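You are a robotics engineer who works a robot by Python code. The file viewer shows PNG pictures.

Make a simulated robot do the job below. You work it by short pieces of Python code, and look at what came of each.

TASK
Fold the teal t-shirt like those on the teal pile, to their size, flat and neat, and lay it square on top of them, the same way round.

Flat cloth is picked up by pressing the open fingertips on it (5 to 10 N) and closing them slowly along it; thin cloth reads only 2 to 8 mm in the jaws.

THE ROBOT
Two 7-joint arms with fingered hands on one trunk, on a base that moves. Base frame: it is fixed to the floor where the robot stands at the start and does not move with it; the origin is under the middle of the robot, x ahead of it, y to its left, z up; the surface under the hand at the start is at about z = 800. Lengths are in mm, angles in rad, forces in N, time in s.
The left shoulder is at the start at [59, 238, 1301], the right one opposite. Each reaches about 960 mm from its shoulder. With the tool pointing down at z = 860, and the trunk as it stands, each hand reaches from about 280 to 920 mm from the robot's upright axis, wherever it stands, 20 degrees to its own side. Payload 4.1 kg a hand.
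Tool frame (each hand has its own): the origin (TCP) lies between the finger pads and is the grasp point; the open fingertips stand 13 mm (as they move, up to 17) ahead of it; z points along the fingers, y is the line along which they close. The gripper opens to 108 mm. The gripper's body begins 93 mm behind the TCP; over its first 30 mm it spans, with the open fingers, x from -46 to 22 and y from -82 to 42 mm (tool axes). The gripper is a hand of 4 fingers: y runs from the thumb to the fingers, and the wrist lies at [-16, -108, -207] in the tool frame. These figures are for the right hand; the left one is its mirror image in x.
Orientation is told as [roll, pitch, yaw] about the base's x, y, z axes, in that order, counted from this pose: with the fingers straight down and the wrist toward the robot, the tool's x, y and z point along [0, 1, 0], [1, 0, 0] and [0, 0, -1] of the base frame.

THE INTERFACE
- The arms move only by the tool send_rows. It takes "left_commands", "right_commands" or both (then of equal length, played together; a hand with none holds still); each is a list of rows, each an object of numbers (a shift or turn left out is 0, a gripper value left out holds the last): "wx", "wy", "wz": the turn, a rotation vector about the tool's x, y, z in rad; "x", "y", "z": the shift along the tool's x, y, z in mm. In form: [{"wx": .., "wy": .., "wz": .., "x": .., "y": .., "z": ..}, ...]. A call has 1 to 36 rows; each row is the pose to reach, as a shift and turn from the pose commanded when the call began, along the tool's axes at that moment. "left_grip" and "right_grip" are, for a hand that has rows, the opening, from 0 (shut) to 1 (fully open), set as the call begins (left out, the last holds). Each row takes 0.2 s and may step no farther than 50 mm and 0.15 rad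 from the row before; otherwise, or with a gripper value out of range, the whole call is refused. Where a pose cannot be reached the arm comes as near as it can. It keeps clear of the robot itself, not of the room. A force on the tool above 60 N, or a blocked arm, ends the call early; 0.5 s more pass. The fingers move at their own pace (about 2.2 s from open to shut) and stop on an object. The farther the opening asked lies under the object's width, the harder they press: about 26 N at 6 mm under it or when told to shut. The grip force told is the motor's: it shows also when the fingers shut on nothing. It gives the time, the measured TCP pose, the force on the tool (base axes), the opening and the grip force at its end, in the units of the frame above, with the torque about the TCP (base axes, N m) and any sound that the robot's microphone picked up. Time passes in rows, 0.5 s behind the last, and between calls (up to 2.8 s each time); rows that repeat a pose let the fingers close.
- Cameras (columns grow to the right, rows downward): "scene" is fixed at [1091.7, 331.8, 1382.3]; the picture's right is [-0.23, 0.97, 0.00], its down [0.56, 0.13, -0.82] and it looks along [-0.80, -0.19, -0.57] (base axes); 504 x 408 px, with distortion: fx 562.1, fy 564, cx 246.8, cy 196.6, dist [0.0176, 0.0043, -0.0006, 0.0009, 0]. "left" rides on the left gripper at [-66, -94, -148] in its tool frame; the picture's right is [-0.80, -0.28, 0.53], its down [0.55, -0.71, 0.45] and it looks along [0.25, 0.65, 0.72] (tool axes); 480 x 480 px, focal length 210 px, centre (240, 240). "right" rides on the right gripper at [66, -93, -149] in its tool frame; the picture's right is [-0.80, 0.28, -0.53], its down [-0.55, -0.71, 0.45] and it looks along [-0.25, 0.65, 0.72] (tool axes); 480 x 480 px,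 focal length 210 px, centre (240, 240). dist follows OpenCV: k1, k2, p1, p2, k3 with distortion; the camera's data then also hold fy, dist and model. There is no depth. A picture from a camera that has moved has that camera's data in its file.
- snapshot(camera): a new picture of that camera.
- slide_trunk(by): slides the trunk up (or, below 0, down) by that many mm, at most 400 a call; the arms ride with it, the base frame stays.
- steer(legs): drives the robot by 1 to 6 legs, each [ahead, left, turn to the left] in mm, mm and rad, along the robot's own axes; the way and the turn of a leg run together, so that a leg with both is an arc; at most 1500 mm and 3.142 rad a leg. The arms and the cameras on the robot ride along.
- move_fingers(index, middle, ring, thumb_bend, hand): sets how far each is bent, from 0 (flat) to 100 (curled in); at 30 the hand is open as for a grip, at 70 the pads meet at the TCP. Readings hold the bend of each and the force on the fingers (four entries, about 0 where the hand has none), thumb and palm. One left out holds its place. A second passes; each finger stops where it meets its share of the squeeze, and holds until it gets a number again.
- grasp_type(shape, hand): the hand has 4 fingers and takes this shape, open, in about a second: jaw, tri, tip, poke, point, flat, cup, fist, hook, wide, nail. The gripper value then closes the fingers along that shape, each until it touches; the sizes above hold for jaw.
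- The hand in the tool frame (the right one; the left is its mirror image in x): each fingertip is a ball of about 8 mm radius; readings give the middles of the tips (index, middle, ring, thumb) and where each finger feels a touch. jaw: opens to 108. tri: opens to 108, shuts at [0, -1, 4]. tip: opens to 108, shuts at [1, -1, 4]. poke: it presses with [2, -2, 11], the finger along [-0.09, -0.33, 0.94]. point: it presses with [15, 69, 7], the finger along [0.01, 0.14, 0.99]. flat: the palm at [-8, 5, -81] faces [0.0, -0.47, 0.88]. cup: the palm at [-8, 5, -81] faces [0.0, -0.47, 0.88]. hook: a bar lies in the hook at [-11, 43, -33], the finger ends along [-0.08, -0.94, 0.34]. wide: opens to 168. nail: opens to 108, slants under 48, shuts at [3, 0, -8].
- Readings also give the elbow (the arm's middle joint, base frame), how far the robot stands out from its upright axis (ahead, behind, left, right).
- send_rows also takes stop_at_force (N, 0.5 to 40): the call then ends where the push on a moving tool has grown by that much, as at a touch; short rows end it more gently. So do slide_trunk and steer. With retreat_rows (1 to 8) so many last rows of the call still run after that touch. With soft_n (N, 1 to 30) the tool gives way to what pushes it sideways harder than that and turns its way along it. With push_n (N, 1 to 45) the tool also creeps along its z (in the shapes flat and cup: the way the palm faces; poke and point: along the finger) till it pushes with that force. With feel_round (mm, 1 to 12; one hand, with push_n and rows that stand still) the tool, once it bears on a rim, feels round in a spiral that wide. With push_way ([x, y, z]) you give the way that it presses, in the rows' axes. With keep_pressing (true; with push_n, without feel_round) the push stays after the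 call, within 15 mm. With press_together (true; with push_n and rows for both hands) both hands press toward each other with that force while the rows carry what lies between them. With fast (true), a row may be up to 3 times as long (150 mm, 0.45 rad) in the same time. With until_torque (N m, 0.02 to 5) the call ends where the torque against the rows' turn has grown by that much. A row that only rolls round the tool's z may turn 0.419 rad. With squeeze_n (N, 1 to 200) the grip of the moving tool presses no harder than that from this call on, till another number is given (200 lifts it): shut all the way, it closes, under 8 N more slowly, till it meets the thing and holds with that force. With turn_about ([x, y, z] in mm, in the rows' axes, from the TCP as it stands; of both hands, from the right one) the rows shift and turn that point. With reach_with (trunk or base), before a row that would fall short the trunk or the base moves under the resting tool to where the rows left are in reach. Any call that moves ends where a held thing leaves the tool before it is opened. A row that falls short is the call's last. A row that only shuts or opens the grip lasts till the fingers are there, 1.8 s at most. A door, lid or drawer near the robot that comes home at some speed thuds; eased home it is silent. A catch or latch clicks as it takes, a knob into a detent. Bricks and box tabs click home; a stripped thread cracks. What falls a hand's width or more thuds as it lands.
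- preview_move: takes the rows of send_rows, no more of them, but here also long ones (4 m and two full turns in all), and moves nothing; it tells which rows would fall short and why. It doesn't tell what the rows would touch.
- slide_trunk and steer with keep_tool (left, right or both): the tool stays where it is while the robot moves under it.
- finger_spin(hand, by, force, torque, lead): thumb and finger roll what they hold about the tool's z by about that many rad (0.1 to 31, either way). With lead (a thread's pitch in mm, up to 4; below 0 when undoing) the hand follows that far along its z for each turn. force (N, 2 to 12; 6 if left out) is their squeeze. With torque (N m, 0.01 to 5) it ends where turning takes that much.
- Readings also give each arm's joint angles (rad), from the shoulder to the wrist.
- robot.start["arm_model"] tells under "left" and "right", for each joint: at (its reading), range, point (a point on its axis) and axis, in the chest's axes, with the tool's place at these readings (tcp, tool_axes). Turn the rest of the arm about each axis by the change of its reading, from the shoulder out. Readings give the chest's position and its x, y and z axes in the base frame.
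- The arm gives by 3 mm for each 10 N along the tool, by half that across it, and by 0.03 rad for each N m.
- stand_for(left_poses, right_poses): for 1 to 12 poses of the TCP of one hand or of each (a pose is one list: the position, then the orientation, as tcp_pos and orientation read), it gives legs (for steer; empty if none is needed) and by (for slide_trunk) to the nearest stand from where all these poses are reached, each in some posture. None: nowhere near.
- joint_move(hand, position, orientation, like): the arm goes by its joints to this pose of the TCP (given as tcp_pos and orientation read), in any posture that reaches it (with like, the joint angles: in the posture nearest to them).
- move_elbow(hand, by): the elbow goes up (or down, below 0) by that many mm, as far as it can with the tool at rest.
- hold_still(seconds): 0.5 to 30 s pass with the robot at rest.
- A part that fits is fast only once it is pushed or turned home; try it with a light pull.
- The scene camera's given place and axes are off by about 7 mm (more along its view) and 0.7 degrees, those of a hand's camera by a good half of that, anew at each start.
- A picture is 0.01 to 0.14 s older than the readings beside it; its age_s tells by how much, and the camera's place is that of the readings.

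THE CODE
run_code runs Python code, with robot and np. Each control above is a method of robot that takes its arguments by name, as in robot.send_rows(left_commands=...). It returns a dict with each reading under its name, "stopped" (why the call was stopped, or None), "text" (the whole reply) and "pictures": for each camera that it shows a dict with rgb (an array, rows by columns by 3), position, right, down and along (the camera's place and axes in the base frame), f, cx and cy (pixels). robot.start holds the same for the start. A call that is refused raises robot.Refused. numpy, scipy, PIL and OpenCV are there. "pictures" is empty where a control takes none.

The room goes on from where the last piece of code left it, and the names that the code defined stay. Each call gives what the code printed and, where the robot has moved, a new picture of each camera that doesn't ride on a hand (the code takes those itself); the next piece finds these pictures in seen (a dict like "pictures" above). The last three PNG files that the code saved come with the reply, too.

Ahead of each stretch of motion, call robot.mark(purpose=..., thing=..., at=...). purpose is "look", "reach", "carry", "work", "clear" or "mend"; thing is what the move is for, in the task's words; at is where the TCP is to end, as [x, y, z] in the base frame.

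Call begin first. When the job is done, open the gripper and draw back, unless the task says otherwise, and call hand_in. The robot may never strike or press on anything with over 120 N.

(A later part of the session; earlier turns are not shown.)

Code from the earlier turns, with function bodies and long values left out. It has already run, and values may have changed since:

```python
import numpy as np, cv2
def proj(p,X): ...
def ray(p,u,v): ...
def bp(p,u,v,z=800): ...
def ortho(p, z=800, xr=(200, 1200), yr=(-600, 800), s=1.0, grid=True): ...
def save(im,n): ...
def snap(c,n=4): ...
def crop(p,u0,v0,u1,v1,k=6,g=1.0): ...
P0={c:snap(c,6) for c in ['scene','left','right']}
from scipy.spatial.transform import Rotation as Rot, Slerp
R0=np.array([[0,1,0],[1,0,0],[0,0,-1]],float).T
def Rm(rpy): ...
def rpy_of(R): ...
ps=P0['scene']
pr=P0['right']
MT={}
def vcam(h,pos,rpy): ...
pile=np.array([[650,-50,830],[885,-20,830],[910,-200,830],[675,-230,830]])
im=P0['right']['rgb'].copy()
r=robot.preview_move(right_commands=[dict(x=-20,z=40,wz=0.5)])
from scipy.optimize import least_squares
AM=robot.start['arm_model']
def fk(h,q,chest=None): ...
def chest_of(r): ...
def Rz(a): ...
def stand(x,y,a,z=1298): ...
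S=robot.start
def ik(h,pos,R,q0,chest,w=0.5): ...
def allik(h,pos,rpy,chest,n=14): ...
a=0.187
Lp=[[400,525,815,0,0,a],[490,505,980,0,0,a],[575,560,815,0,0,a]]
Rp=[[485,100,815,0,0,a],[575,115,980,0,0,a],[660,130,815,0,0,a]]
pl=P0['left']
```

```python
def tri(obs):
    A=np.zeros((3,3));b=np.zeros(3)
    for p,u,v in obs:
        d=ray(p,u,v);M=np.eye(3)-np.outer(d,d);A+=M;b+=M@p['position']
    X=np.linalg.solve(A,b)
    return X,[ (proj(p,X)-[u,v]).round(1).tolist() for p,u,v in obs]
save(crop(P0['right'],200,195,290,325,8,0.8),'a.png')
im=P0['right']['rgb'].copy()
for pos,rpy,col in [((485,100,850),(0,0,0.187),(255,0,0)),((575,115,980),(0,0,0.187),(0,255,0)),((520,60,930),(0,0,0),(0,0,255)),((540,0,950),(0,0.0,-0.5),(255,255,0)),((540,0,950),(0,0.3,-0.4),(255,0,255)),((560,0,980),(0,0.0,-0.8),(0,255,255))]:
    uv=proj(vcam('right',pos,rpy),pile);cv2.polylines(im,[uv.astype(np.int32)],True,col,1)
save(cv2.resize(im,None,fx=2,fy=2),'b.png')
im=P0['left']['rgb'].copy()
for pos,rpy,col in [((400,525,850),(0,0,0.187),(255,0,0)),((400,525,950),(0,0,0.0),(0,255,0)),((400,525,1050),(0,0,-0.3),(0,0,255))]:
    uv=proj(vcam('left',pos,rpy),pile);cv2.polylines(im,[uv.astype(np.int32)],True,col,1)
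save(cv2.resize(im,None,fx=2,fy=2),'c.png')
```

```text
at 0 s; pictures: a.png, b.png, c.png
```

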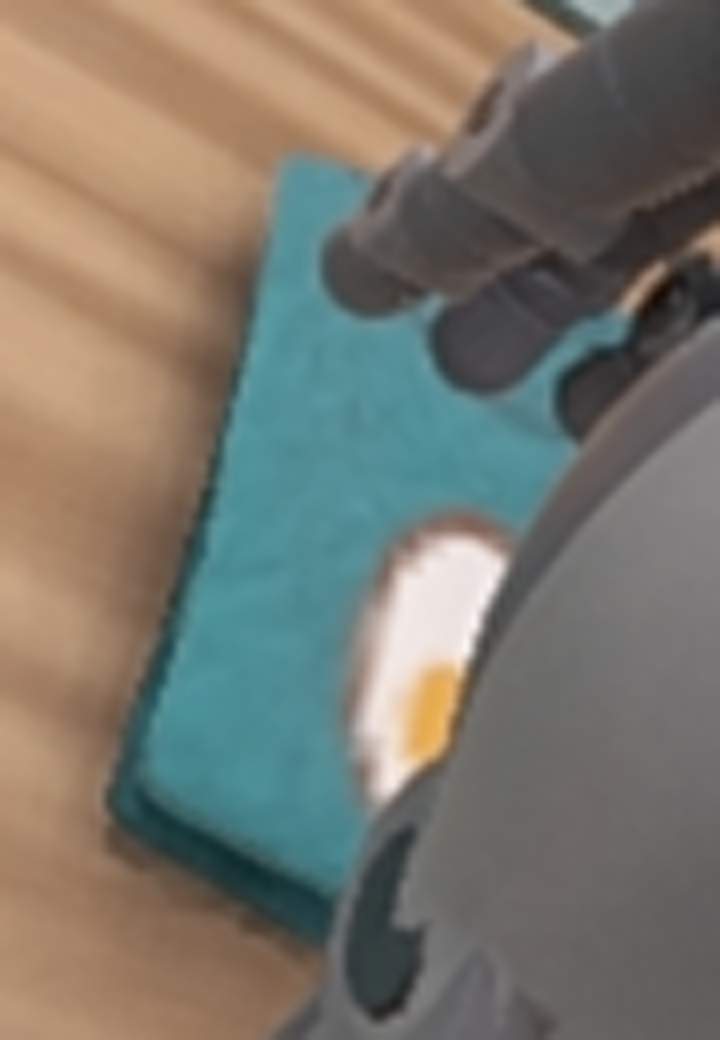

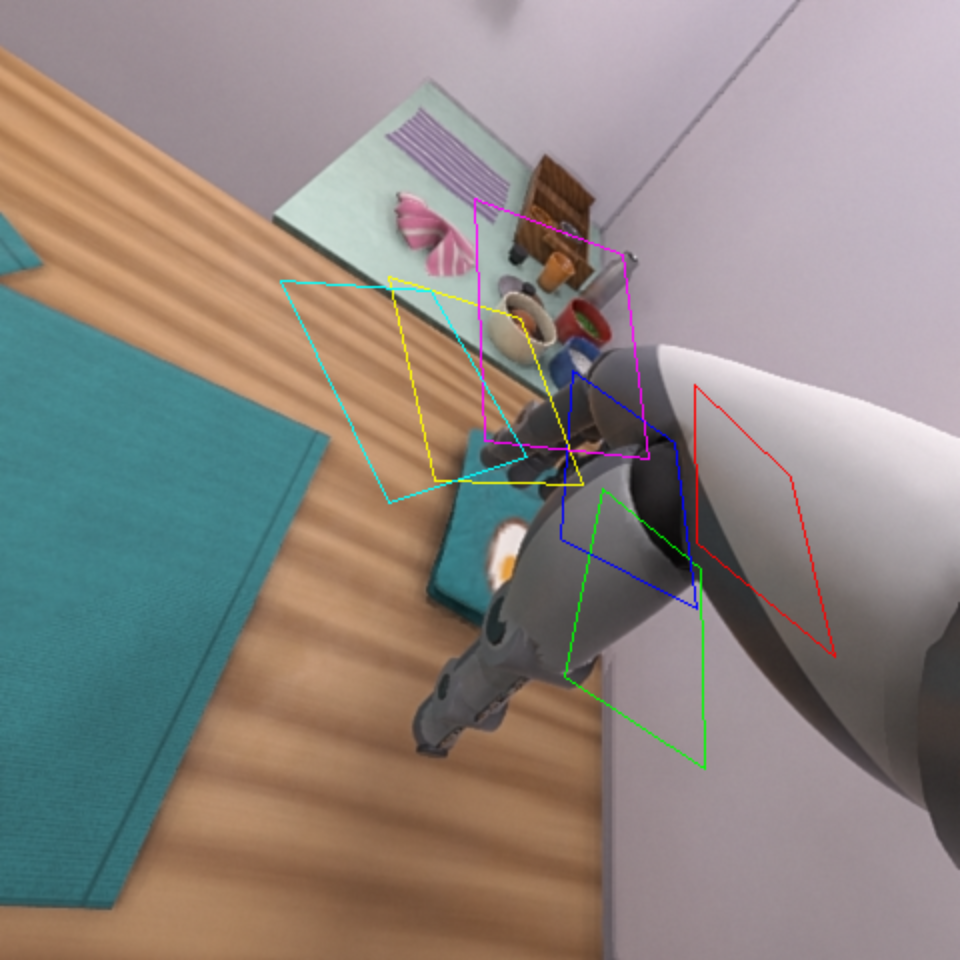

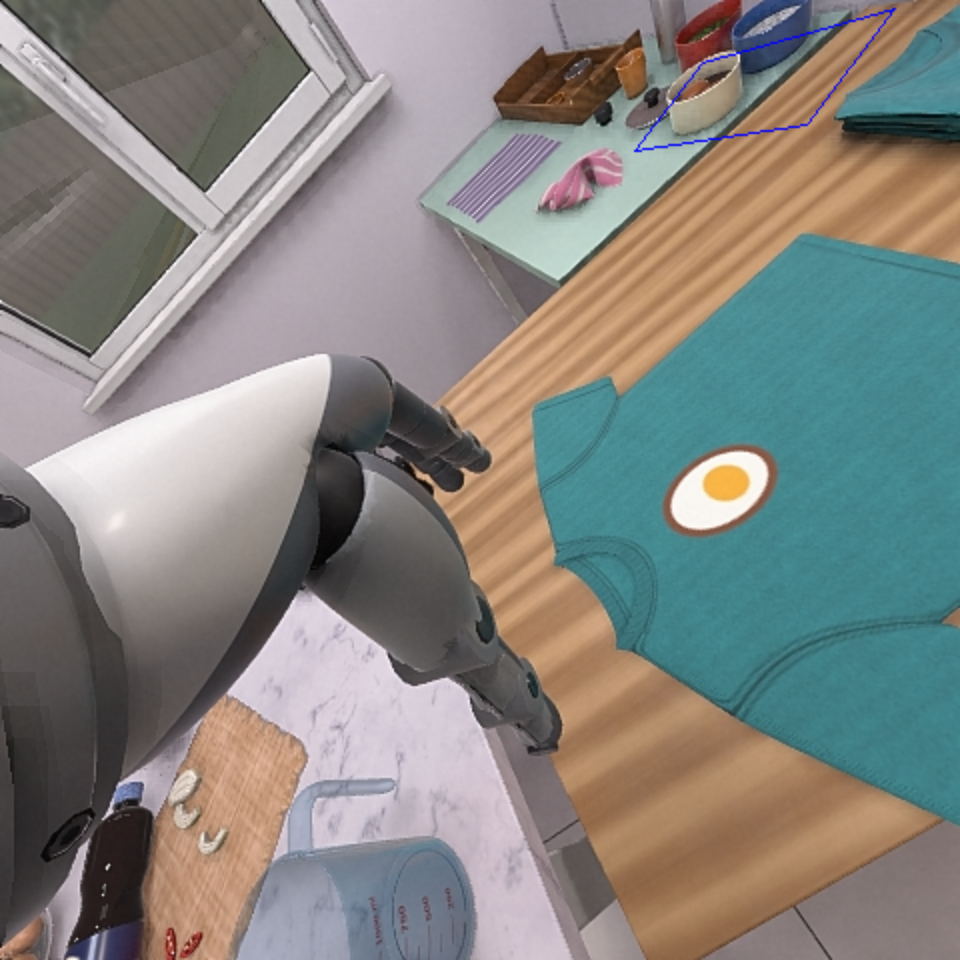

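```python
def rd():
    return robot.snapshot(camera='scene')
def mkrows(p0,Rr0,poses):
    rows=[]
    for p,R in poses:
        d=Rr0.T@(np.array(p)-p0);w=Rot.from_matrix(Rr0.T@R).as_rotvec()
        rows.append(dict(x=float(d[0]),y=float(d[1]),z=float(d[2]),wx=float(w[0]),wy=float(w[1]),wz=float(w[2])))
    return rows
CMD={h:(np.array(S[h+'_tcp_pos']),Rm(S[h+'_orientation'])) for h in ['left','right']}
def rel(p,st):
    A=Rz(-st[2]);q=A@(np.array(p[:3],float)-[st[0],st[1],0])
    return list(q)+list(rpy_of(A@Rm(p[3:])))
def ori(yaw,pitch=0,roll=0):
    return list(rpy_of(Rz(yaw)@Rm([roll,pitch,0])))
a=0.187
sets={'near':([[400,525,815]+ori(a),[490,505,990]+ori(a),[390,525,830]+ori(a,-0.4)],[[485,100,815]+ori(a),[575,115,990]+ori(a),[475,100,830]+ori(a,-0.4)]),
'far':([[575,560,815]+ori(a),[420,530,990]+ori(a),[585,560,830]+ori(a,0.3)],[[660,130,815]+ori(a),[505,100,990]+ori(a),[670,130,830]+ori(a,0.3)]),
'half':([[455,315,815]+ori(a+1.57,0,-0.3),[455,315,1080]+ori(a+1.57,0,-0.3)],[[600,345,815]+ori(a+1.57,0,0.3),[600,345,1080]+ori(a+1.57,0,0.3)])}
for st in [(0,0,0),(-20,150,0.1),(-40,200,0.13),(-60,200,0.3)]:
    for k,(L,Rr) in sets.items():
        print(st,k,repr(robot.stand_for(left_poses=[rel(p,st) for p in L],right_poses=[rel(p,st) for p in Rr])['text']))
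print(Rm(ori(0,0,0.3))[:,2],Rm(ori(0,-0.4,0))[:,2])
st=(-20,150,0.1)
for h,ps in zip(['left','right'],sets['half']):
    for p in ps:
        o=allik(h,p[:3],p[3:],stand(*st));print(h,np.round(p,2),len(o))
        for k in o[::max(1,len(o)//3)]: print('   ',k)
```

```text
(0, 0, 0) near 'legs: []\nby: 0.0'
(0, 0, 0) far 'legs: [[150.0, 0.0, 0.0]]\nby: 0.0'
(0, 0, 0) half 'legs: [[225.0, 75.0, 0.0], [0.0, 0.0, 0.524]]\nby: 0.0'
(-20, 150, 0.1) near 'legs: []\nby: 0.0'
(-20, 150, 0.1) far 'legs: [[75.0, 0.0, 0.0]]\nby: 0.0'
(-20, 150, 0.1) half 'legs: [[225.0, 150.0, 0.0], [0.0, 0.0, -0.262]]\nby: -200.0'
(-40, 200, 0.13) near 'legs: []\nby: 0.0'
(-40, 200, 0.13) far 'legs: [[75.0, 0.0, 0.0]]\nby: 0.0'
(-40, 200, 0.13) half 'legs: [[225.0, 75.0, 0.0], [0.0, 0.0, -0.262]]\nby: -200.0'
(-60, 200, 0.3) near 'legs: []\nby: 0.0'
(-60, 200, 0.3) far 'legs: [[75.0, 0.0, 0.0]]\nby: -100.0'
(-60, 200, 0.3) half 'legs: [[75.0, 0.0, 0.0], [0.0, 0.0, 0.262]]\nby: -300.0'
[ 0.          0.29552021 -0.95533649] [ 0.38941834  0.         -0.92106099]
left [ 4.55e+02  3.15e+02  8.15e+02 -3.00e-01  0.00e+00  1.76e+00] 11
    (array([ 75., 242., 951.]), array([ 0.01, -0.4 , -0.38,  1.55, -1.08, -1.72,  2.02]))
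    (array([100., 319., 930.]), array([ 0.11, -0.17, -0.61,  1.59, -0.79, -1.95,  2.18]))
    (array([110., 339., 928.]), array([ 0.14, -0.12, -0.67,  1.6 , -0.71, -2.01,  2.24]))
    (array([110., 339., 928.]), array([ 0.14, -0.12, -0.67,  1.6 , -0.71, -2.01,  2.24]))
left [ 4.55e+02  3.15e+02  1.08e+03 -3.00e-01  0.00e+00  1.76e+00] 0
right [6.00e+02 3.45e+02 8.15e+02 3.00e-01 0.00e+00 1.76e+00] 0
right [6.00e+02 3.45e+02 1.08e+03 3.00e-01 0.00e+00 1.76e+00] 14
    (array([ 450.,   23., 1202.]), array([ 1.26,  0.11, -0.6 ,  1.06,  1.5 , -1.61, -0.53]))
    (array([ 422.,   70., 1173.]), array([ 1.2 , -0.07, -0.25,  1.03,  1.14, -1.83, -0.6 ]))
    (array([ 410.,   94., 1170.]), array([ 1.2 , -0.15, -0.09,  1.01,  0.97, -1.9 , -0.65]))
    (array([ 389.,  134., 1179.]), array([ 1.24, -0.29,  0.21,  0.95,  0.64, -1.99, -0.79]))
at 0 s; pictures: scene
```

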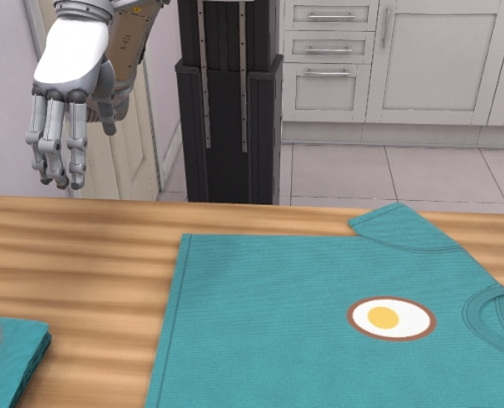

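```python
def margin(h,q):
    lo,hi=np.array(AM[h]['range']).T
    return np.min(np.minimum(q-lo,hi-q))
def feas(h,p,ch):
    o=allik(h,p[:3],p[3:],ch,n=8)
    if not o: return None
    b=max(o,key=lambda k:margin(h,k[1]));return round(margin(h,b[1]),2),b[0].tolist(),b[1].tolist()
for st in [(-23,170,0.13,1298),(-35,260,0.13,1298),(-23,170,0.45,1298),(-35,260,0.35,1298),(-23,170,0.13,1420)]:
    print(st)
    L=[[455,315,815]+ori(a+1.57,0,-0.2),[455,315,1050]+ori(a+1.57,0.4,-0.4)]
    Rr=[[600,345,815]+ori(a+1.57,0,0.1),[600,345,1050]+ori(a+1.57,0,0)]
    for h,ps in [('left',L),('right',Rr)]:
        for p in ps: print('  ',h,p[2],feas(h,p,stand(*st)))
    print(repr(robot.stand_for(left_poses=[rel(p,st) for p in L],right_poses=[rel(p,st) for p in Rr])['text']))
```

```text
(-23, 170, 0.13, 1298)
   left 815 (np.float64(0.04), [112.0, 307.0, 944.0], [0.16, -0.28, -0.55, 1.48, -0.82, -1.97, 2.11])
   left 1050 None
   right 815 (np.float64(0.51), [404.0, 23.0, 1091.0], [0.96, 0.11, -0.86, 0.95, 1.36, -1.16, -0.9])
   right 1050 (np.float64(0.72), [461.0, -46.0, 1187.0], [1.17, 0.38, -0.87, 1.5, 1.45, -1.29, -0.45])
'legs: [[225.0, 75.0, 0.0]]\nby: -200.0'
(-35, 260, 0.13, 1298)
   left 815 (np.float64(-0.0), [127.0, 353.0, 969.0], [0.26, -0.4, -0.62, 1.26, -0.78, -2.01, 2.28])
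   left 1050 None
   right 815 (np.float64(0.7), [393.0, 33.0, 1079.0], [0.87, 0.3, -0.84, 1.14, 1.41, -1.21, -0.92])
   right 1050 (np.float64(0.65), [438.0, -27.0, 1175.0], [1.07, 0.54, -0.78, 1.62, 1.5, -1.36, -0.52])
'legs: [[0.0, 0.0, 0.262]]\nby: -300.0'
(-23, 170, 0.45, 1298)
   left 815 (np.float64(0.01), [120.0, 342.0, 969.0], [0.37, -0.31, -0.92, 1.25, -0.51, -2.0, 2.27])
   left 1050 None
   right 815 (np.float64(0.99), [469.0, -36.0, 1083.0], [0.75, 0.61, -0.89, 1.43, 1.4, -1.02, -0.62])
   right 1050 (np.float64(0.66), [517.0, -74.0, 1189.0], [0.96, 0.83, -0.78, 1.85, 1.46, -1.21, -0.27])
'legs: [[75.0, 75.0, 0.0]]\nby: -300.0'
(-35, 260, 0.35, 1298)
   left 815 None
   left 1050 None
   right 815 (np.float64(0.89), [427.0, -5.0, 1077.0], [0.71, 0.62, -0.81, 1.43, 1.44, -1.12, -0.77])
   right 1050 (np.float64(0.66), [470.0, -48.0, 1176.0], [0.9, 0.84, -0.68, 1.85, 1.53, -1.31, -0.42])
'legs: []\nby: -300.0'
(-23, 170, 0.13, 1420)
   left 815 (np.float64(0.22), [122.0, 346.0, 1058.0], [0.2, -0.16, -0.68, 1.18, -0.57, -1.79, 2.43])
   left 1050 (np.float64(0.01), [97.0, 294.0, 1066.0], [0.11, -0.32, -0.5, 1.98, -0.7, -2.0, 2.01])
   right 815 None
   right 1050 (np.float64(0.72), [439.0, -40.0, 1258.0], [1.05, 0.32, -0.98, 1.37, 1.39, -1.13, -0.59])
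'legs: [[225.0, 75.0, 0.0]]\nby: -200.0'
at 0 s; pictures: scene
```

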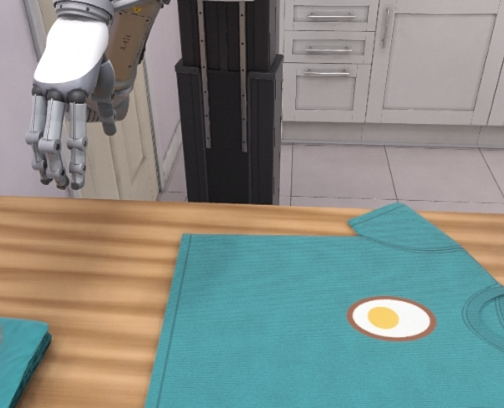

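```python
def fkfast(h,q):
    m=AMn[h];R=np.eye(3);t=np.zeros(3);pts=[];ax=[]
    for i in range(7):
        a=m['axis'][i];p=m['point'][i]
        pts.append(R@p+t);ax.append(R@a)
        th=q[i]-m['at'][i];K=m['K'][i]
        Ri=np.eye(3)+np.sin(th)*K+(1-np.cos(th))*m['K2'][i]
        t=R@(p-Ri@p)+t;R=R@Ri
    return R@m['tcp']+t,R@m['T'],np.array(pts),np.array(ax)
AMn={}
for h in AM:
    m=AM[h];ax=np.array(m['axis']);ax/=np.linalg.norm(ax,axis=1)[:,None]
    K=[np.array([[0,-a_[2],a_[1]],[a_[2],0,-a_[0]],[-a_[1],a_[0],0]]) for a_ in ax]
    AMn[h]=dict(axis=ax,point=np.array(m['point']),at=np.array(m['at']),K=K,K2=[k@k for k in K],tcp=np.array(m['tcp']),T=Rot.from_matrix(np.array(m['tool_axes']).T).as_matrix(),lo=np.array(m['range'])[:,0],hi=np.array(m['range'])[:,1])
def ikf(h,pos,R,q0,chest,it=60):
    c,A=chest;pos=A.T@(np.array(pos,float)-c);R=A.T@R;m=AMn[h];q=np.clip(np.array(q0,float),m['lo'],m['hi'])
    for k in range(it):
        t,Rt,pts,ax=fkfast(h,q)
        e=np.r_[pos-t,200*cv2.Rodrigues(R@Rt.T)[0].ravel()]
        if np.linalg.norm(e)<0.3: break
        J=np.vstack([np.cross(ax,t-pts).T,200*ax.T])
        free=np.ones(7,bool)
        for _ in range(3):
            Jf=J*free;dq=Jf.T@np.linalg.solve(Jf@Jf.T+100*np.eye(6),e)
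            bad=((q<=m['lo'])&(dq<0))|((q>=m['hi'])&(dq>0))
            if not bad.any(): break
            free&=~bad
        dq*=min(1,0.4/(np.abs(dq).max()+1e-9));q=np.clip(q+dq,m['lo'],m['hi'])
    return q,np.linalg.norm(e),c+A@pts[3]
def scan(h,p,ch,n=60,show=6):
    rng=np.random.default_rng(1);m=AMn[h];o=[]
    for i in range(n):
        q,e,el=ikf(h,p[:3],Rm(p[3:]),rng.uniform(m['lo'],m['hi']),ch)
        if e<1:o.append((el.round().tolist(),q.round(2).tolist(),round(float(margin(h,q)),2)))
    o.sort(key=lambda k:k[0][2])
    print(' ',h,np.round(p,2).tolist(),len(o))
    for k in o[::max(1,len(o)//show)]: print('      ',k)
for st in [(-10,80,0.13,1298),(-23,170,0.13,1298),(-23,170,0.13,1150)]:
    print(st)
    for p in [[455,315,815]+ori(a+1.57,0,-0.2),[455,315,1050]+ori(a+1.57,0.3,-0.2)]:
        scan('left',p,stand(*st))
st=(0,0,0,1298);print(st)
for p in [[880,-30,1080]+ori(0.13-np.pi,0.9),[650,-60,850]+ori(0.13-np.pi,0.8),[880,-30,1080]+ori(0.13,-0.7),[650,-60,850]+ori(0.13,-0.5)]:
    scan('left',p,stand(*st))
```

```text
(-10, 80, 0.13, 1298)
  left [455.0, 315.0, 815.0, -0.2, 0.0, 1.76] 28
       ([111.0, 291.0, 925.0], [0.13, -0.08, -0.54, 1.67, -0.69, -2.0, 2.04], 0.01)
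       ([85.0, 214.0, 937.0], [0.03, -0.31, -0.12, 1.97, 2.13, 1.79, -1.68], 0.09)
       ([93.0, 189.0, 947.0], [0.05, -0.38, -0.24, 1.61, -1.04, -1.72, 1.81], 0.03)
       ([93.0, 180.0, 951.0], [0.04, -0.4, -0.21, 1.61, -1.06, -1.69, 1.79], 0.0)
       ([331.0, 503.0, 1117.0], [0.92, 0.57, -1.35, 1.69, -2.42, 1.97, -0.17], 0.04)
       ([390.0, 475.0, 1215.0], [1.26, 0.56, -1.98, 2.0, 1.07, -1.66, -2.69], 0.32)
       ([434.0, 356.0, 1306.0], [1.6, 0.3, -2.33, 1.6, -1.69, 1.18, 0.22], 0.24)
  left [455.0, 315.0, 1050.0, -0.2, 0.3, 1.76] 15
       ([329.0, 583.0, 1254.0], [1.15, 0.89, -1.04, 2.07, -1.92, 2.0, -0.12], 0.0)
       ([321.0, 593.0, 1260.0], [1.16, 0.93, -1.18, 2.46, 1.32, -1.99, -2.85], 0.02)
       ([332.0, 584.0, 1273.0], [1.21, 0.91, -1.11, 2.07, -1.88, 1.95, -0.1], 0.06)
       ([346.0, 533.0, 1453.0], [1.82, 0.93, -1.9, 2.06, -1.62, 1.36, 0.02], 0.45)
       ([346.0, 473.0, 1520.0], [2.07, 0.8, -2.23, 2.05, -1.5, 1.07, 0.02], 0.33)
       ([332.0, 408.0, 1574.0], [2.27, 0.67, -2.48, 2.45, 1.44, -0.8, -2.67], 0.07)
       ([330.0, 387.0, 1583.0], [2.31, 0.62, -2.53, 2.44, 1.44, -0.73, -2.66], 0.03)
       ([329.0, 373.0, 1588.0], [2.33, 0.59, -2.56, 2.44, 1.44, -0.69, -2.65], 0.0)
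(-23, 170, 0.13, 1298)
  left [455.0, 315.0, 815.0, -0.2, 0.0, 1.76] 28
       ([112.0, 308.0, 944.0], [0.16, -0.28, -0.55, 1.48, -0.81, -1.98, 2.11], 0.03)
       ([91.0, 276.0, 950.0], [0.08, -0.38, -0.27, 1.82, 2.06, 1.87, -1.52], 0.02)
       ([100.0, 271.0, 954.0], [0.11, -0.39, -0.43, 1.46, -0.97, -1.86, 2.02], 0.02)
       ([99.0, 266.0, 956.0], [0.11, -0.4, -0.42, 1.46, -0.99, -1.85, 2.01], 0.0)
       ([352.0, 518.0, 1118.0], [1.03, 0.38, -1.65, 1.84, 0.96, -1.98, -2.81], 0.03)
       ([388.0, 498.0, 1179.0], [1.22, 0.36, -1.84, 1.85, 1.14, -1.78, -2.69], 0.23)
       ([421.0, 411.0, 1285.0], [1.57, 0.21, -2.2, 1.86, 1.41, -1.35, -2.57], 0.36)
  left [455.0, 315.0, 1050.0, -0.2, 0.3, 1.76] 15
       ([369.0, 602.0, 1259.0], [1.28, 0.69, -1.24, 2.34, 1.39, -2.01, -2.7], 0.0)
       ([369.0, 602.0, 1262.0], [1.29, 0.69, -1.25, 2.34, 1.4, -2.0, -2.7], 0.01)
       ([375.0, 591.0, 1264.0], [1.3, 0.66, -1.16, 1.94, -1.86, 1.99, 0.04], 0.02)
       ([376.0, 591.0, 1271.0], [1.32, 0.67, -1.19, 1.94, -1.85, 1.97, 0.05], 0.04)
       ([377.0, 533.0, 1460.0], [1.89, 0.67, -1.89, 1.93, -1.51, 1.33, 0.12], 0.58)
       ([364.0, 482.0, 1516.0], [2.08, 0.58, -2.15, 1.93, -1.37, 1.09, 0.08], 0.42)
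       ([353.0, 473.0, 1538.0], [2.15, 0.58, -2.16, 2.33, 1.62, -1.02, -2.64], 0.18)
       ([297.0, 311.0, 1595.0], [2.48, 0.22, -2.5, 2.31, 1.87, -0.47, -2.77], 0.07)
(-23, 170, 0.13, 1150)
  left [455.0, 315.0, 815.0, -0.2, 0.0, 1.76] 15
       ([402.0, 518.0, 1102.0], [1.36, 0.46, -1.48, 1.73, -1.92, 2.01, 0.08], 0.0)
       ([403.0, 517.0, 1105.0], [1.36, 0.46, -1.49, 1.73, -1.91, 2.0, 0.08], 0.01)
       ([401.0, 528.0, 1111.0], [1.38, 0.5, -1.61, 2.12, 1.38, -1.99, -2.64], 0.02)
       ([407.0, 512.0, 1123.0], [1.42, 0.46, -1.56, 1.72, -1.86, 1.93, 0.1], 0.07)
       ([412.0, 416.0, 1265.0], [1.86, 0.33, -2.11, 1.71, -1.45, 1.38, 0.15], 0.45)
       ([408.0, 399.0, 1278.0], [1.92, 0.29, -2.18, 1.71, -1.4, 1.3, 0.14], 0.39)
       ([396.0, 374.0, 1310.0], [2.02, 0.26, -2.21, 2.11, 1.71, -1.18, -2.62], 0.35)
       ([358.0, 278.0, 1343.0], [2.22, 0.04, -2.4, 2.1, 1.9, -0.85, -2.71], 0.17)
  left [455.0, 315.0, 1050.0, -0.2, 0.3, 1.76] 19
       ([372.0, 590.0, 1248.0], [1.62, 0.77, -1.16, 1.9, -1.53, 2.01, 0.02], 0.0)
       ([365.0, 590.0, 1272.0], [1.69, 0.79, -1.25, 1.91, -1.49, 1.93, 0.02], 0.08)
       ([308.0, 542.0, 1419.0], [2.19, 0.81, -1.91, 1.92, -1.21, 1.41, -0.11], 0.59)
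       ([279.0, 519.0, 1460.0], [2.35, 0.79, -1.94, 2.29, 1.99, -1.25, -2.93], 0.07)
       ([256.0, 479.0, 1491.0], [2.48, 0.71, -2.09, 2.28, 2.06, -1.1, -3.0], 0.0)
       ([200.0, 354.0, 1529.0], [2.75, 0.43, -2.4, 2.24, 2.4, -0.76, 2.98], 0.03)
       ([201.0, 354.0, 1529.0], [2.75, 0.43, -2.4, 2.24, 2.4, -0.77, 2.98], 0.03)
(0, 0, 0, 1298)
  left [880.0, -30.0, 1080.0, 0.0, 0.9, -3.01] 0
  left [650.0, -60.0, 850.0, 0.0, 0.8, -3.01] 22
       ([294.0, 87.0, 1020.0], [0.66, -0.31, -0.46, 1.14, -0.03, -1.7, -2.28], 0.09)
       ([362.0, 169.0, 1047.0], [0.8, -0.05, -0.5, 1.1, -2.86, 1.65, 0.82], 0.0)
       ([366.0, 180.0, 1049.0], [0.83, 0.01, -0.95, 1.28, 0.55, -1.64, -1.88], 0.37)
       ([430.0, 205.0, 1135.0], [1.1, 0.15, -1.11, 1.0, -2.22, 1.39, 1.13], 0.56)
       ([459.0, 191.0, 1211.0], [1.34, 0.19, -1.6, 0.96, -1.76, 1.12, 1.24], 0.59)
       ([465.0, 168.0, 1252.0], [1.48, 0.16, -1.9, 0.95, -1.47, 0.95, 1.25], 0.56)
       ([459.0, 120.0, 1320.0], [1.7, 0.08, -2.22, 1.39, 1.66, -0.66, -1.37], 0.35)
       ([448.0, 90.0, 1336.0], [1.78, 0.0, -2.33, 1.38, 1.82, -0.55, -1.41], 0.23)
  left [880.0, -30.0, 1080.0, 0.0, -0.7, 0.13] 30
       ([360.0, 89.0, 1081.0], [0.91, -0.3, 0.21, 1.19, 2.38, 0.75, -2.69], 0.1)
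       ([360.0, 72.0, 1094.0], [0.95, -0.32, 0.03, 0.84, -1.11, -0.7, 1.02], 0.08)
       ([435.0, 204.0, 1145.0], [1.12, 0.16, -1.06, 0.97, -0.3, -1.07, 1.53], 0.56)
       ([440.0, 209.0, 1155.0], [1.15, 0.18, -1.13, 0.99, -0.25, -1.08, 1.58], 0.58)
       ([466.0, 226.0, 1228.0], [1.36, 0.29, -1.58, 1.06, 0.05, -1.13, 1.88], 0.69)
       ([474.0, 192.0, 1318.0], [1.6, 0.27, -1.63, 0.97, -2.81, 1.06, -1.36], 0.05)
  left [650.0, -60.0, 850.0, 0.0, -0.5, 0.13] 24
       ([220.0, 165.0, 952.0], [0.36, -0.12, -0.79, 1.26, -0.9, -1.08, 1.32], 0.28)
       ([164.0, 90.0, 958.0], [0.21, -0.36, -0.45, 1.22, -1.19, -0.81, 1.14], 0.04)
       ([289.0, 221.0, 979.0], [0.56, 0.07, -1.12, 1.32, -0.62, -1.29, 1.55], 0.47)
       ([312.0, 233.0, 995.0], [0.63, 0.12, -1.23, 1.33, -0.53, -1.35, 1.64], 0.52)
       ([391.0, 249.0, 1071.0], [0.93, 0.22, -1.63, 1.41, -0.2, -1.49, 1.97], 0.52)
       ([436.0, 227.0, 1143.0], [1.17, 0.22, -1.94, 1.46, 0.07, -1.51, 2.26], 0.49)
at 0 s; pictures: none, as the robot has not moved
```

```python
def P6(p): return (np.array(p[:3],float),Rm(p[3:]))
def pv(h,poses,st=None):
    ps=[P6(rel(p,st) if st is not None else p) for p in poses]
    r=robot.preview_move(**{h+'_commands':mkrows(*CMD[h],ps)})
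    return r['text'].split('\n')[0]
st=(-16,130,0.1)
for look in [[620,40,1000]+ori(-0.8),[620,0,980]+ori(-0.7,-0.1),[600,20,1020]+ori(-0.8,-0.1),[620,20,1000]+ori(-0.7,0,0.2)]:
    print(look,pv('right',[look,[660,130,850]+ori(a),[660,130,815]+ori(a),[500,100,1000]+ori(a,-0.3),[670,130,825]+ori(a,0.3)],st))
print(pv('left',[[575,560,850]+ori(a),[575,560,815]+ori(a),[415,530,1000]+ori(a,-0.3),[585,560,825]+ori(a,0.3),[400,525,815]+ori(a),[560,555,980]+ori(a,-0.2),[400,525,825]+ori(a,-0.5),[455,315,850]+ori(a-1.57),[455,315,815]+ori(a-1.57),[455,315,1080]+ori(a-1.57)],st))
print(pv('right',[[660,130,850]+ori(a),[485,100,815]+ori(a),[640,130,980]+ori(a,-0.2),[485,100,825]+ori(a,-0.5),[600,345,850]+ori(a+1.57),[600,345,815]+ori(a+1.57),[600,345,1080]+ori(a+1.57)],st))
im=P0['right']['rgb'].copy()
for look,col in zip([[620,40,1000]+ori(-0.8),[620,0,980]+ori(-0.7,-0.1),[600,20,1020]+ori(-0.8,-0.1),[620,20,1000]+ori(-0.7,0,0.2),[620,20,1020]+ori(-0.95,0,0)],[(255,0,0),(0,255,0),(0,0,255),(255,255,0),(255,0,255)]):
    uv=proj(vcam('right',look[:3],look[3:]),pile);cv2.polylines(im,[uv.astype(np.int32)],True,col,1)
save(cv2.resize(im,None,fx=2,fy=2),'b.png')
```

```text
[620, 40, 1000, np.float64(0.0), np.float64(0.0), np.float64(-0.8)] every row is in reach
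[620, 0, 980, np.float64(-5.551115123125783e-17), np.float64(-0.10000000000000009), np.float64(-0.7000000000000002)] every row is in reach
[600, 20, 1020, np.float64(0.0), np.float64(-0.09999999999999987), np.float64(-0.8)] every row is in reach
[620, 20, 1000, np.float64(0.20000000000000007), np.float64(2.220446049250313e-16), np.float64(-0.7)] every row is in reach
every row is in reach
every row is in reach
at 0 s; pictures: scene, b.png
```

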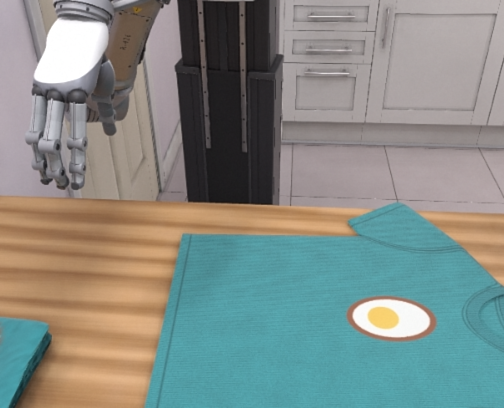

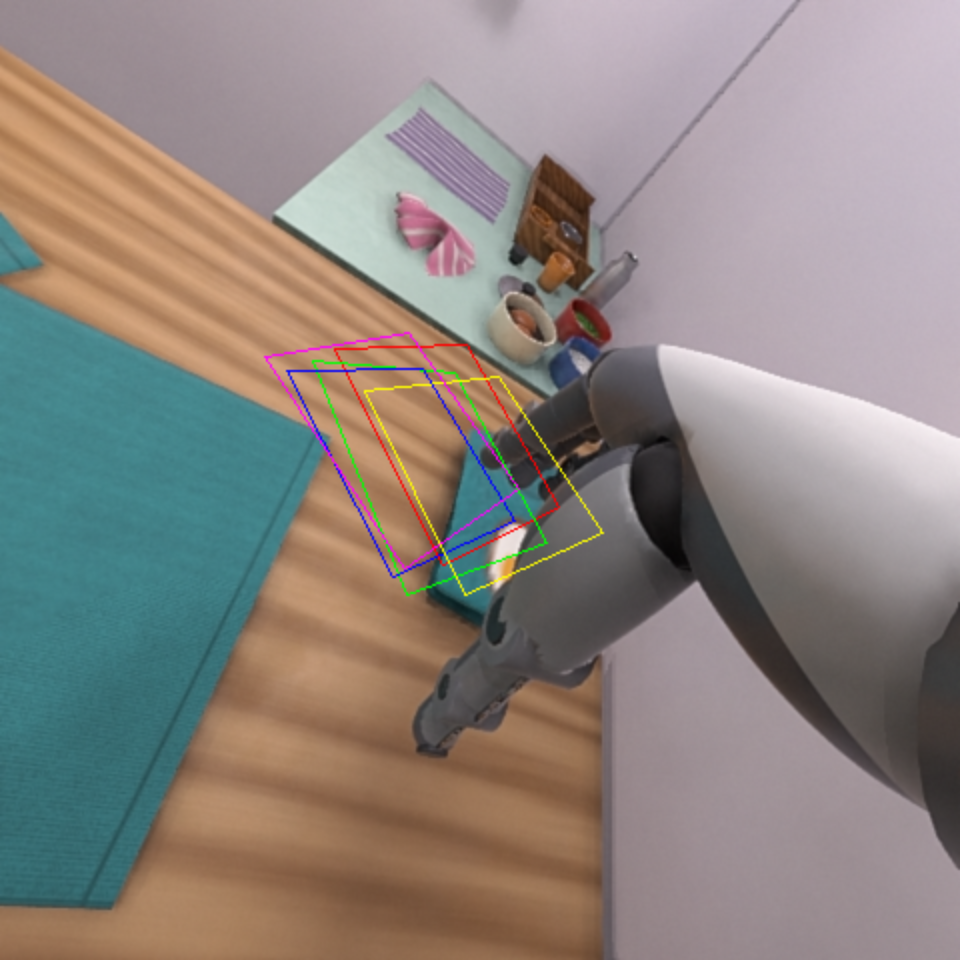

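```python
print(pv('right',[S['right_tcp_pos']+S['right_orientation']],st))
def track(h,q,seq):
    out=[]
    for p,R,ch in seq:
        q,e,el=ikf(h,p,R,q,ch);out.append((q,e,el))
    return out
for h in ['right','left']:
    o=track(h,S[h+'_joint angles'],[(CMD[h][0],CMD[h][1],stand(*(np.array(st)*s))) for s in np.linspace(0,1,11)])
    print(h,o[-1][0].round(2),o[-1][1],o[-1][2].round())
scan('right',S['right_tcp_pos']+S['right_orientation'],stand(*st),show=10)
scan('right',[600,20,1020]+ori(-0.8,-0.1),stand(*st),show=10)
```

```text
every row is in reach
right [ 0.5  -0.17 -0.1   2.15 -0.33 -2.01  0.15] 0.01578849194664039 [271.   5. 978.]
left [-1.15  1.94  0.83  2.51  0.81 -0.79  1.29] 1.6394587415643456 [  28.  738. 1426.]
  right [564.2, 14.1, 1051.1, -0.0, 0.0, 0.0] 27
       ([264.0, 20.0, 979.0], [0.5, -0.24, 0.33, 2.28, 2.83, 1.99, 2.84], 0.02)
       ([263.0, 40.0, 987.0], [0.52, -0.27, -0.02, 2.13, -0.42, -1.97, 0.03], 0.04)
       ([256.0, 78.0, 1002.0], [0.55, -0.38, 0.08, 2.12, -0.52, -1.91, -0.1], 0.02)
       ([333.0, -212.0, 1027.0], [0.57, 0.45, -0.13, 2.15, -2.8, 2.0, -2.59], 0.0)
       ([355.0, -283.0, 1095.0], [0.68, 0.74, -0.74, 2.32, 0.49, -1.87, 1.25], 0.14)
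       ([358.0, -290.0, 1105.0], [0.7, 0.76, -0.77, 2.33, 0.51, -1.85, 1.28], 0.16)
       ([385.0, -322.0, 1197.0], [0.9, 0.94, -0.71, 2.09, -2.37, 1.66, -1.99], 0.35)
       ([392.0, -328.0, 1238.0], [1.02, 1.01, -0.87, 2.09, -2.31, 1.57, -1.89], 0.43)
       ([397.0, -334.0, 1310.0], [1.27, 1.12, -1.5, 2.37, 0.68, -1.41, 1.78], 0.14)
       ([398.0, -332.0, 1323.0], [1.32, 1.12, -1.56, 2.37, 0.68, -1.38, 1.81], 0.14)
       ([406.0, -295.0, 1426.0], [1.73, 1.1, -2.06, 2.37, 0.65, -1.13, 2.06], 0.15)
       ([406.0, -255.0, 1481.0], [1.94, 1.01, -2.34, 2.35, 0.59, -0.97, 2.23], 0.16)
       ([404.0, -208.0, 1525.0], [2.1, 0.9, -2.57, 2.33, 0.51, -0.82, 2.43], 0.0)
       ([391.0, -85.0, 1574.0], [2.28, 0.6, -2.57, 2.06, -2.24, 0.55, -0.8], 0.0)
  right [600.0, 20.0, 1020.0, 0.0, -0.1, -0.8] 27
       ([259.0, 31.0, 981.0], [0.49, -0.25, 0.04, 2.09, 2.22, 1.91, -2.69], 0.1)
       ([273.0, 19.0, 984.0], [0.52, -0.19, -0.24, 1.78, -0.81, -1.95, 0.9], 0.06)
       ([252.0, 66.0, 994.0], [0.52, -0.34, -0.09, 1.76, -0.96, -1.82, 0.78], 0.06)
       ([247.0, 79.0, 998.0], [0.52, -0.38, -0.05, 1.75, -1.0, -1.78, 0.75], 0.02)
       ([450.0, -228.0, 1242.0], [1.2, 0.75, -1.12, 1.82, -2.41, 2.0, -1.15], 0.0)
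       ([451.0, -228.0, 1245.0], [1.21, 0.76, -1.14, 1.82, -2.4, 2.0, -1.14], 0.01)
       ([448.0, -236.0, 1246.0], [1.22, 0.78, -1.42, 2.11, 0.82, -2.0, 2.41], 0.01)
       ([449.0, -236.0, 1251.0], [1.24, 0.79, -1.44, 2.11, 0.83, -1.99, 2.43], 0.02)
       ([455.0, -226.0, 1263.0], [1.26, 0.77, -1.21, 1.81, -2.35, 1.95, -1.09], 0.05)
       ([457.0, -228.0, 1302.0], [1.39, 0.81, -1.61, 2.12, 0.93, -1.86, 2.53], 0.14)
       ([462.0, -216.0, 1312.0], [1.41, 0.79, -1.42, 1.79, -2.22, 1.83, -0.98], 0.18)
       ([459.0, -131.0, 1450.0], [1.87, 0.67, -2.07, 1.75, -1.86, 1.36, -0.74], 0.49)
       ([451.0, -124.0, 1471.0], [1.95, 0.65, -2.28, 2.14, 1.17, -1.3, 2.81], 0.19)
       ([428.0, -29.0, 1512.0], [2.13, 0.43, -2.48, 1.73, -1.61, 0.96, -0.67], 0.08)
at 0 s; pictures: scene
```

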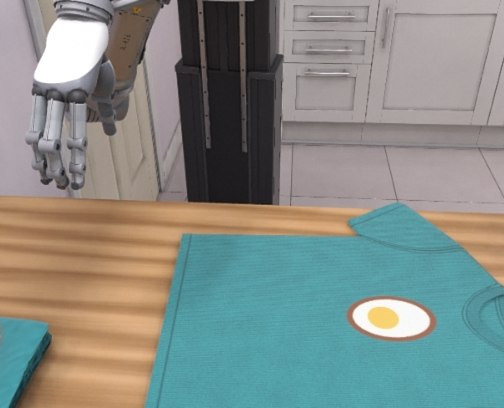

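```python
from scipy.interpolate import CubicSpline, PchipInterpolator
def ease(n,e0=True,e1=True,ramp=0.3):
    t=(np.arange(n)+0.5)/n;v=np.ones(n)
    if e0: v=np.minimum(v,np.sin(np.minimum(1,t/ramp)*np.pi/2)+0.1)
    if e1: v=np.minimum(v,np.sin(np.minimum(1,(1-t)/ramp)*np.pi/2)+0.1)
    s=np.cumsum(v);return s/s[-1]
def curve(start,keys,knots=None):
    ps=[start]+[P6(k) if not isinstance(k,tuple) else k for k in keys]
    P_=np.array([p for p,_ in ps]);Rs=Rot.from_matrix(np.array([R for _,R in ps]))
    if knots is None:
        d=np.linalg.norm(np.diff(P_,axis=0),axis=1)+150*(Rs[1:]*Rs[:-1].inv()).magnitude()+1e-3
        knots=np.r_[0,np.cumsum(d)]/d.sum()
    f=PchipInterpolator(knots,P_);g=Slerp(knots,Rs)
    return lambda s:(f(min(1,s)),g(min(1,s)).as_matrix())
def steps_ok(start,poses,mm,rad):
    prev=start
    for p in poses:
        if np.linalg.norm(p[0]-prev[0])>mm or Rot.from_matrix(prev[1].T@p[1]).magnitude()>rad: return False
        prev=p
    return True
def plan(keys,mm=40,rad=0.13,knots=None,e0=True,e1=True,nmin=2):
    cs={h:curve(CMD[h],k,knots) for h,k in keys.items()}
    for n in range(nmin,120):
        ss=ease(n,e0,e1);po={h:[c(s) for s in ss] for h,c in cs.items()}
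        if all(steps_ok(CMD[h],po[h],mm,rad) for h in po): return po
    raise Exception('too long')
LAST=S
def show(r):
    print('t',r['clock'],'stopped',r['stopped'])
    for h in ['left','right']:
        print(h,r[h+'_tcp_pos'],r[h+'_orientation'],'F',r[h+'_wrist_force'],'open',r[h+'_opening'],'gf',r[h+'_finger_force'],'elb',r[h+'_elbow'],'q',np.round(r[h+'_joint angles'],2).tolist())
def sync(r,hs=('left','right')):
    for h in hs: CMD[h]=(np.array(r[h+'_tcp_pos']),Rm(r[h+'_orientation']))
def prev(po):
    r=robot.preview_move(**{h+'_commands':mkrows(*CMD[h],po[h]) for h in po})
    t=[l for l in r['text'].split('\n') if 'fingertips' not in l];print(len(next(iter(po.values()))),'rows',t);return r
def go(po,quiet=False,**kw):
    global LAST
    r=robot.send_rows(**{h+'_commands':mkrows(*CMD[h],po[h]) for h in po},**kw);LAST=r
    for h in po:
        meas=np.array(r[h+'_tcp_pos'])
        if r['stopped'] or 'push_n' in kw or np.linalg.norm(meas-po[h][-1][0])>4: sync(r,[h])
        else: CMD[h]=po[h][-1]
    if not quiet: show(r)
    return r
po=plan({'left':[[565,550,930]+ori(a)],'right':[[610,20,1020]+ori(-0.1,-0.1)]})
r=prev(po)
if 'every row' in r['text']:
    robot.mark(purpose='reach',thing='teal t-shirt, far fold line',at=[565,550,930])
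    r=go(po,left_grip=0.42)
    print(r['text'])
    P1={c:snap(c) for c in ['left','right']}
    save(cv2.resize(P1['left']['rgb'],None,fx=2,fy=2,interpolation=cv2.INTER_CUBIC),'a.png')
```

```text
8 rows ['every row is in reach']
t 2.9 stopped None
left [564.4, 549.0, 930.7] [0.003, 0.002, 0.187] F [-2.4, 0.1, 0.7] open 45.7 gf 0.0 elb [113.0, 573.0, 1113.0] q [0.04, 1.08, -0.15, 1.88, 0.71, -1.09, 0.62]
right [609.3, 19.3, 1020.4] [0.002, -0.101, -0.099] F [0.0, 0.4, 0.2] open 107.6 gf 0.0 elb [312.0, -184.0, 999.0] q [0.63, -0.02, -0.69, 1.85, -0.22, -1.85, 0.88]
clock: 2.9
left_tcp_pos: [564.4, 549.0, 930.7]
left_orientation: [0.003, 0.002, 0.187]
left_wrist_force: [-2.4, 0.1, 0.7]
left_ft_torque: [0.07, -0.27, 0.04]
left_opening: 45.7
left_finger_force: 0.0
left_shape: jaw
left_bend: [53.0, 54.0, 53.0, 53.0]
left_finger forces: [0.0, 0.0, 0.0, 0.0, 0.0, 0.0]
left_fingertips: [[-9.1, 30.3, 3.4], [10.9, 30.0, 3.7], [27.2, 30.9, 0.0], [2.6, -30.7, 3.0]]
left_joint angles: [0.04, 1.075, -0.147, 1.885, 0.707, -1.087, 0.62]
left_elbow: [113.0, 573.0, 1113.0]
right_tcp_pos: [609.3, 19.3, 1020.4]
right_orientation: [0.002, -0.101, -0.099]
right_wrist_force: [0.0, 0.4, 0.2]
right_ft_torque: [-0.08, -0.07, -0.01]
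right_opening: 107.6
right_finger_force: 0.0
right_shape: jaw
right_bend: [30.0, 30.0, 30.0, 30.0]
right_finger forces: [0.0, 0.1, 0.1, 0.0, 0.0, 0.1]
right_fingertips: [[9.1, 60.4, 4.0], [-9.8, 61.4, 4.0], [-28.1, 62.5, 0.1], [-7.2, -60.5, 2.3]]
right_joint angles: [0.63, -0.024, -0.688, 1.848, -0.218, -1.852, 0.876]
right_elbow: [312.0, -184.0, 999.0]
left joints allow a turn about the tool's z of: [3.491, -1.396]
right joints allow a turn about the tool's z of: [0.524, -4.538]
trunk travel left (down, up): [-805.0, 135.0]
robot x, y, heading: [-0.6, -2.0, -0.001]
stands out: [690.0, 290.0, 660.0, 310.0]
chest position: [4.0, 2.9, 1297.5]
chest axes: [[1.0, 0.0, -0.003], [0.0, 1.0, -0.0023], [0.003, 0.0023, 1.0]]
at 3 s; pictures: scene, a.png
```

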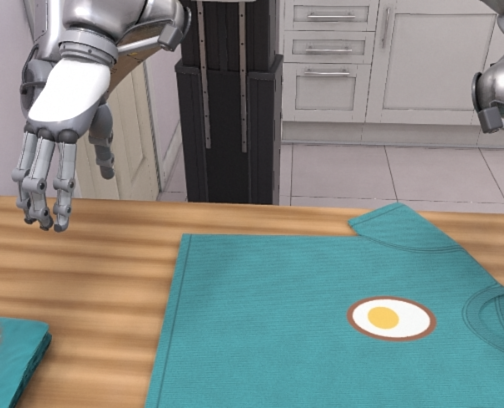

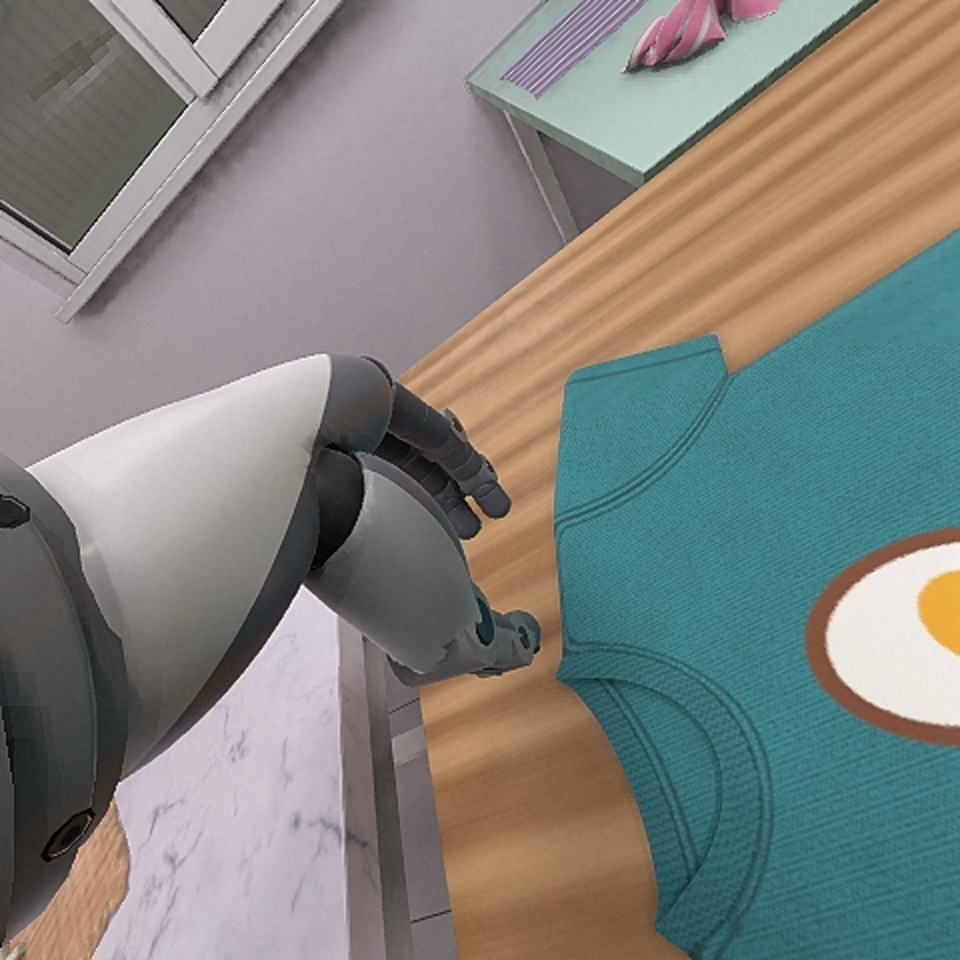

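```python
robot.mark(purpose='reach',thing='teal t-shirt, far fold line',at=[565,550,930])
r=robot.steer(legs=[[-9,130,0.1]],keep_tool='both');LAST=r
print(r['text']);sync(r)
po=plan({'right':[[605,25,1015]+ori(-0.78,-0.1)]});prev(po)
```

```text
clock: 6.4
left_tcp_pos: [566.4, 545.2, 930.6]
left_orientation: [0.0, 0.0, 0.188]
left_wrist_force: [-2.1, 0.2, 1.1]
left_ft_torque: [-0.06, -0.27, 0.02]
left_opening: 45.7
left_finger_force: 0.1
left_shape: jaw
left_bend: [53.0, 54.0, 53.0, 53.0]
left_finger forces: [0.0, 0.0, 0.1, 0.1, 0.0, 0.1]
left_fingertips: [[-9.1, 30.3, 3.4], [10.9, 30.0, 3.7], [27.2, 30.9, 0.0], [2.6, -30.7, 3.0]]
left_joint angles: [0.312, 0.829, -0.424, 1.983, 0.459, -1.337, 0.787]
left_elbow: [143.0, 650.0, 1055.0]
right_tcp_pos: [608.8, 15.4, 1021.0]
right_orientation: [-0.002, -0.098, -0.1]
right_wrist_force: [-1.3, -0.6, 0.2]
right_ft_torque: [0.0, -0.16, 0.17]
right_opening: 107.6
right_finger_force: 0.0
right_shape: jaw
right_bend: [30.0, 30.0, 30.0, 30.0]
right_finger forces: [0.0, 0.1, 0.1, 0.1, 0.0, 0.1]
right_fingertips: [[9.1, 60.4, 4.0], [-9.8, 61.4, 4.0], [-28.1, 62.5, 0.1], [-7.2, -60.5, 2.3]]
right_joint angles: [0.48, 0.234, -0.435, 2.098, -0.084, -1.855, 0.726]
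right_elbow: [293.0, -142.0, 979.0]
trunk travel left (down, up): [-805.0, 135.0]
robot x, y, heading: [-12.1, 127.5, 0.093]
stands out: [690.0, 290.0, 590.0, 370.0]
chest position: [-10.9, 129.5, 1298.1]
chest axes: [[0.9954, 0.096, -0.0035], [-0.096, 0.9954, -0.0013], [0.0033, 0.0016, 1.0]]
7 rows ['every row is in reach']
at 6 s; pictures: scene
```

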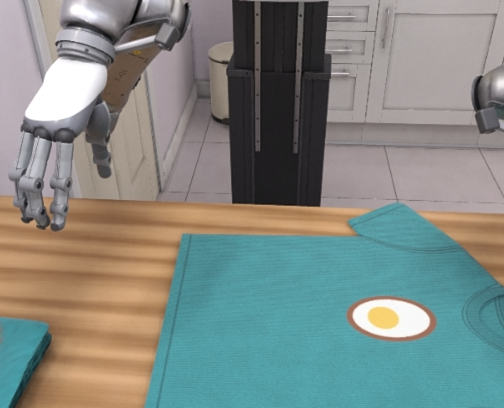

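```python
P2={c:snap(c) for c in ['left','right','scene']}
robot.mark(purpose='look',thing='teal pile',at=[605,25,1015])
r=go(po)
P3={c:snap(c,8) for c in ['right']}
save(cv2.resize(P3['right']['rgb'],None,fx=2,fy=2,interpolation=cv2.INTER_CUBIC),'a.png')
save(crop(P3['right'],125,160,285,310,6,0.8),'b.png')
save(ortho(P3['right'],z=828,xr=(600,950),yr=(-300,50),s=2.5),'c.png')
```

```text
t 8.2 stopped None
left [566.5, 544.8, 930.8] [0.0, 0.0, 0.188] F [-2.0, 0.4, 1.1] open 45.7 gf 0.1 elb [143.0, 650.0, 1055.0] q [0.31, 0.83, -0.42, 1.98, 0.46, -1.34, 0.79]
right [604.7, 24.6, 1014.5] [0.0, -0.096, -0.78] F [-0.4, 3.0, 1.7] open 107.6 gf 0.1 elb [286.0, -18.0, 983.0] q [0.54, -0.09, -0.35, 1.79, -0.68, -2.02, 1.0]
at 8 s; pictures: scene, a.png, b.png, c.png
```

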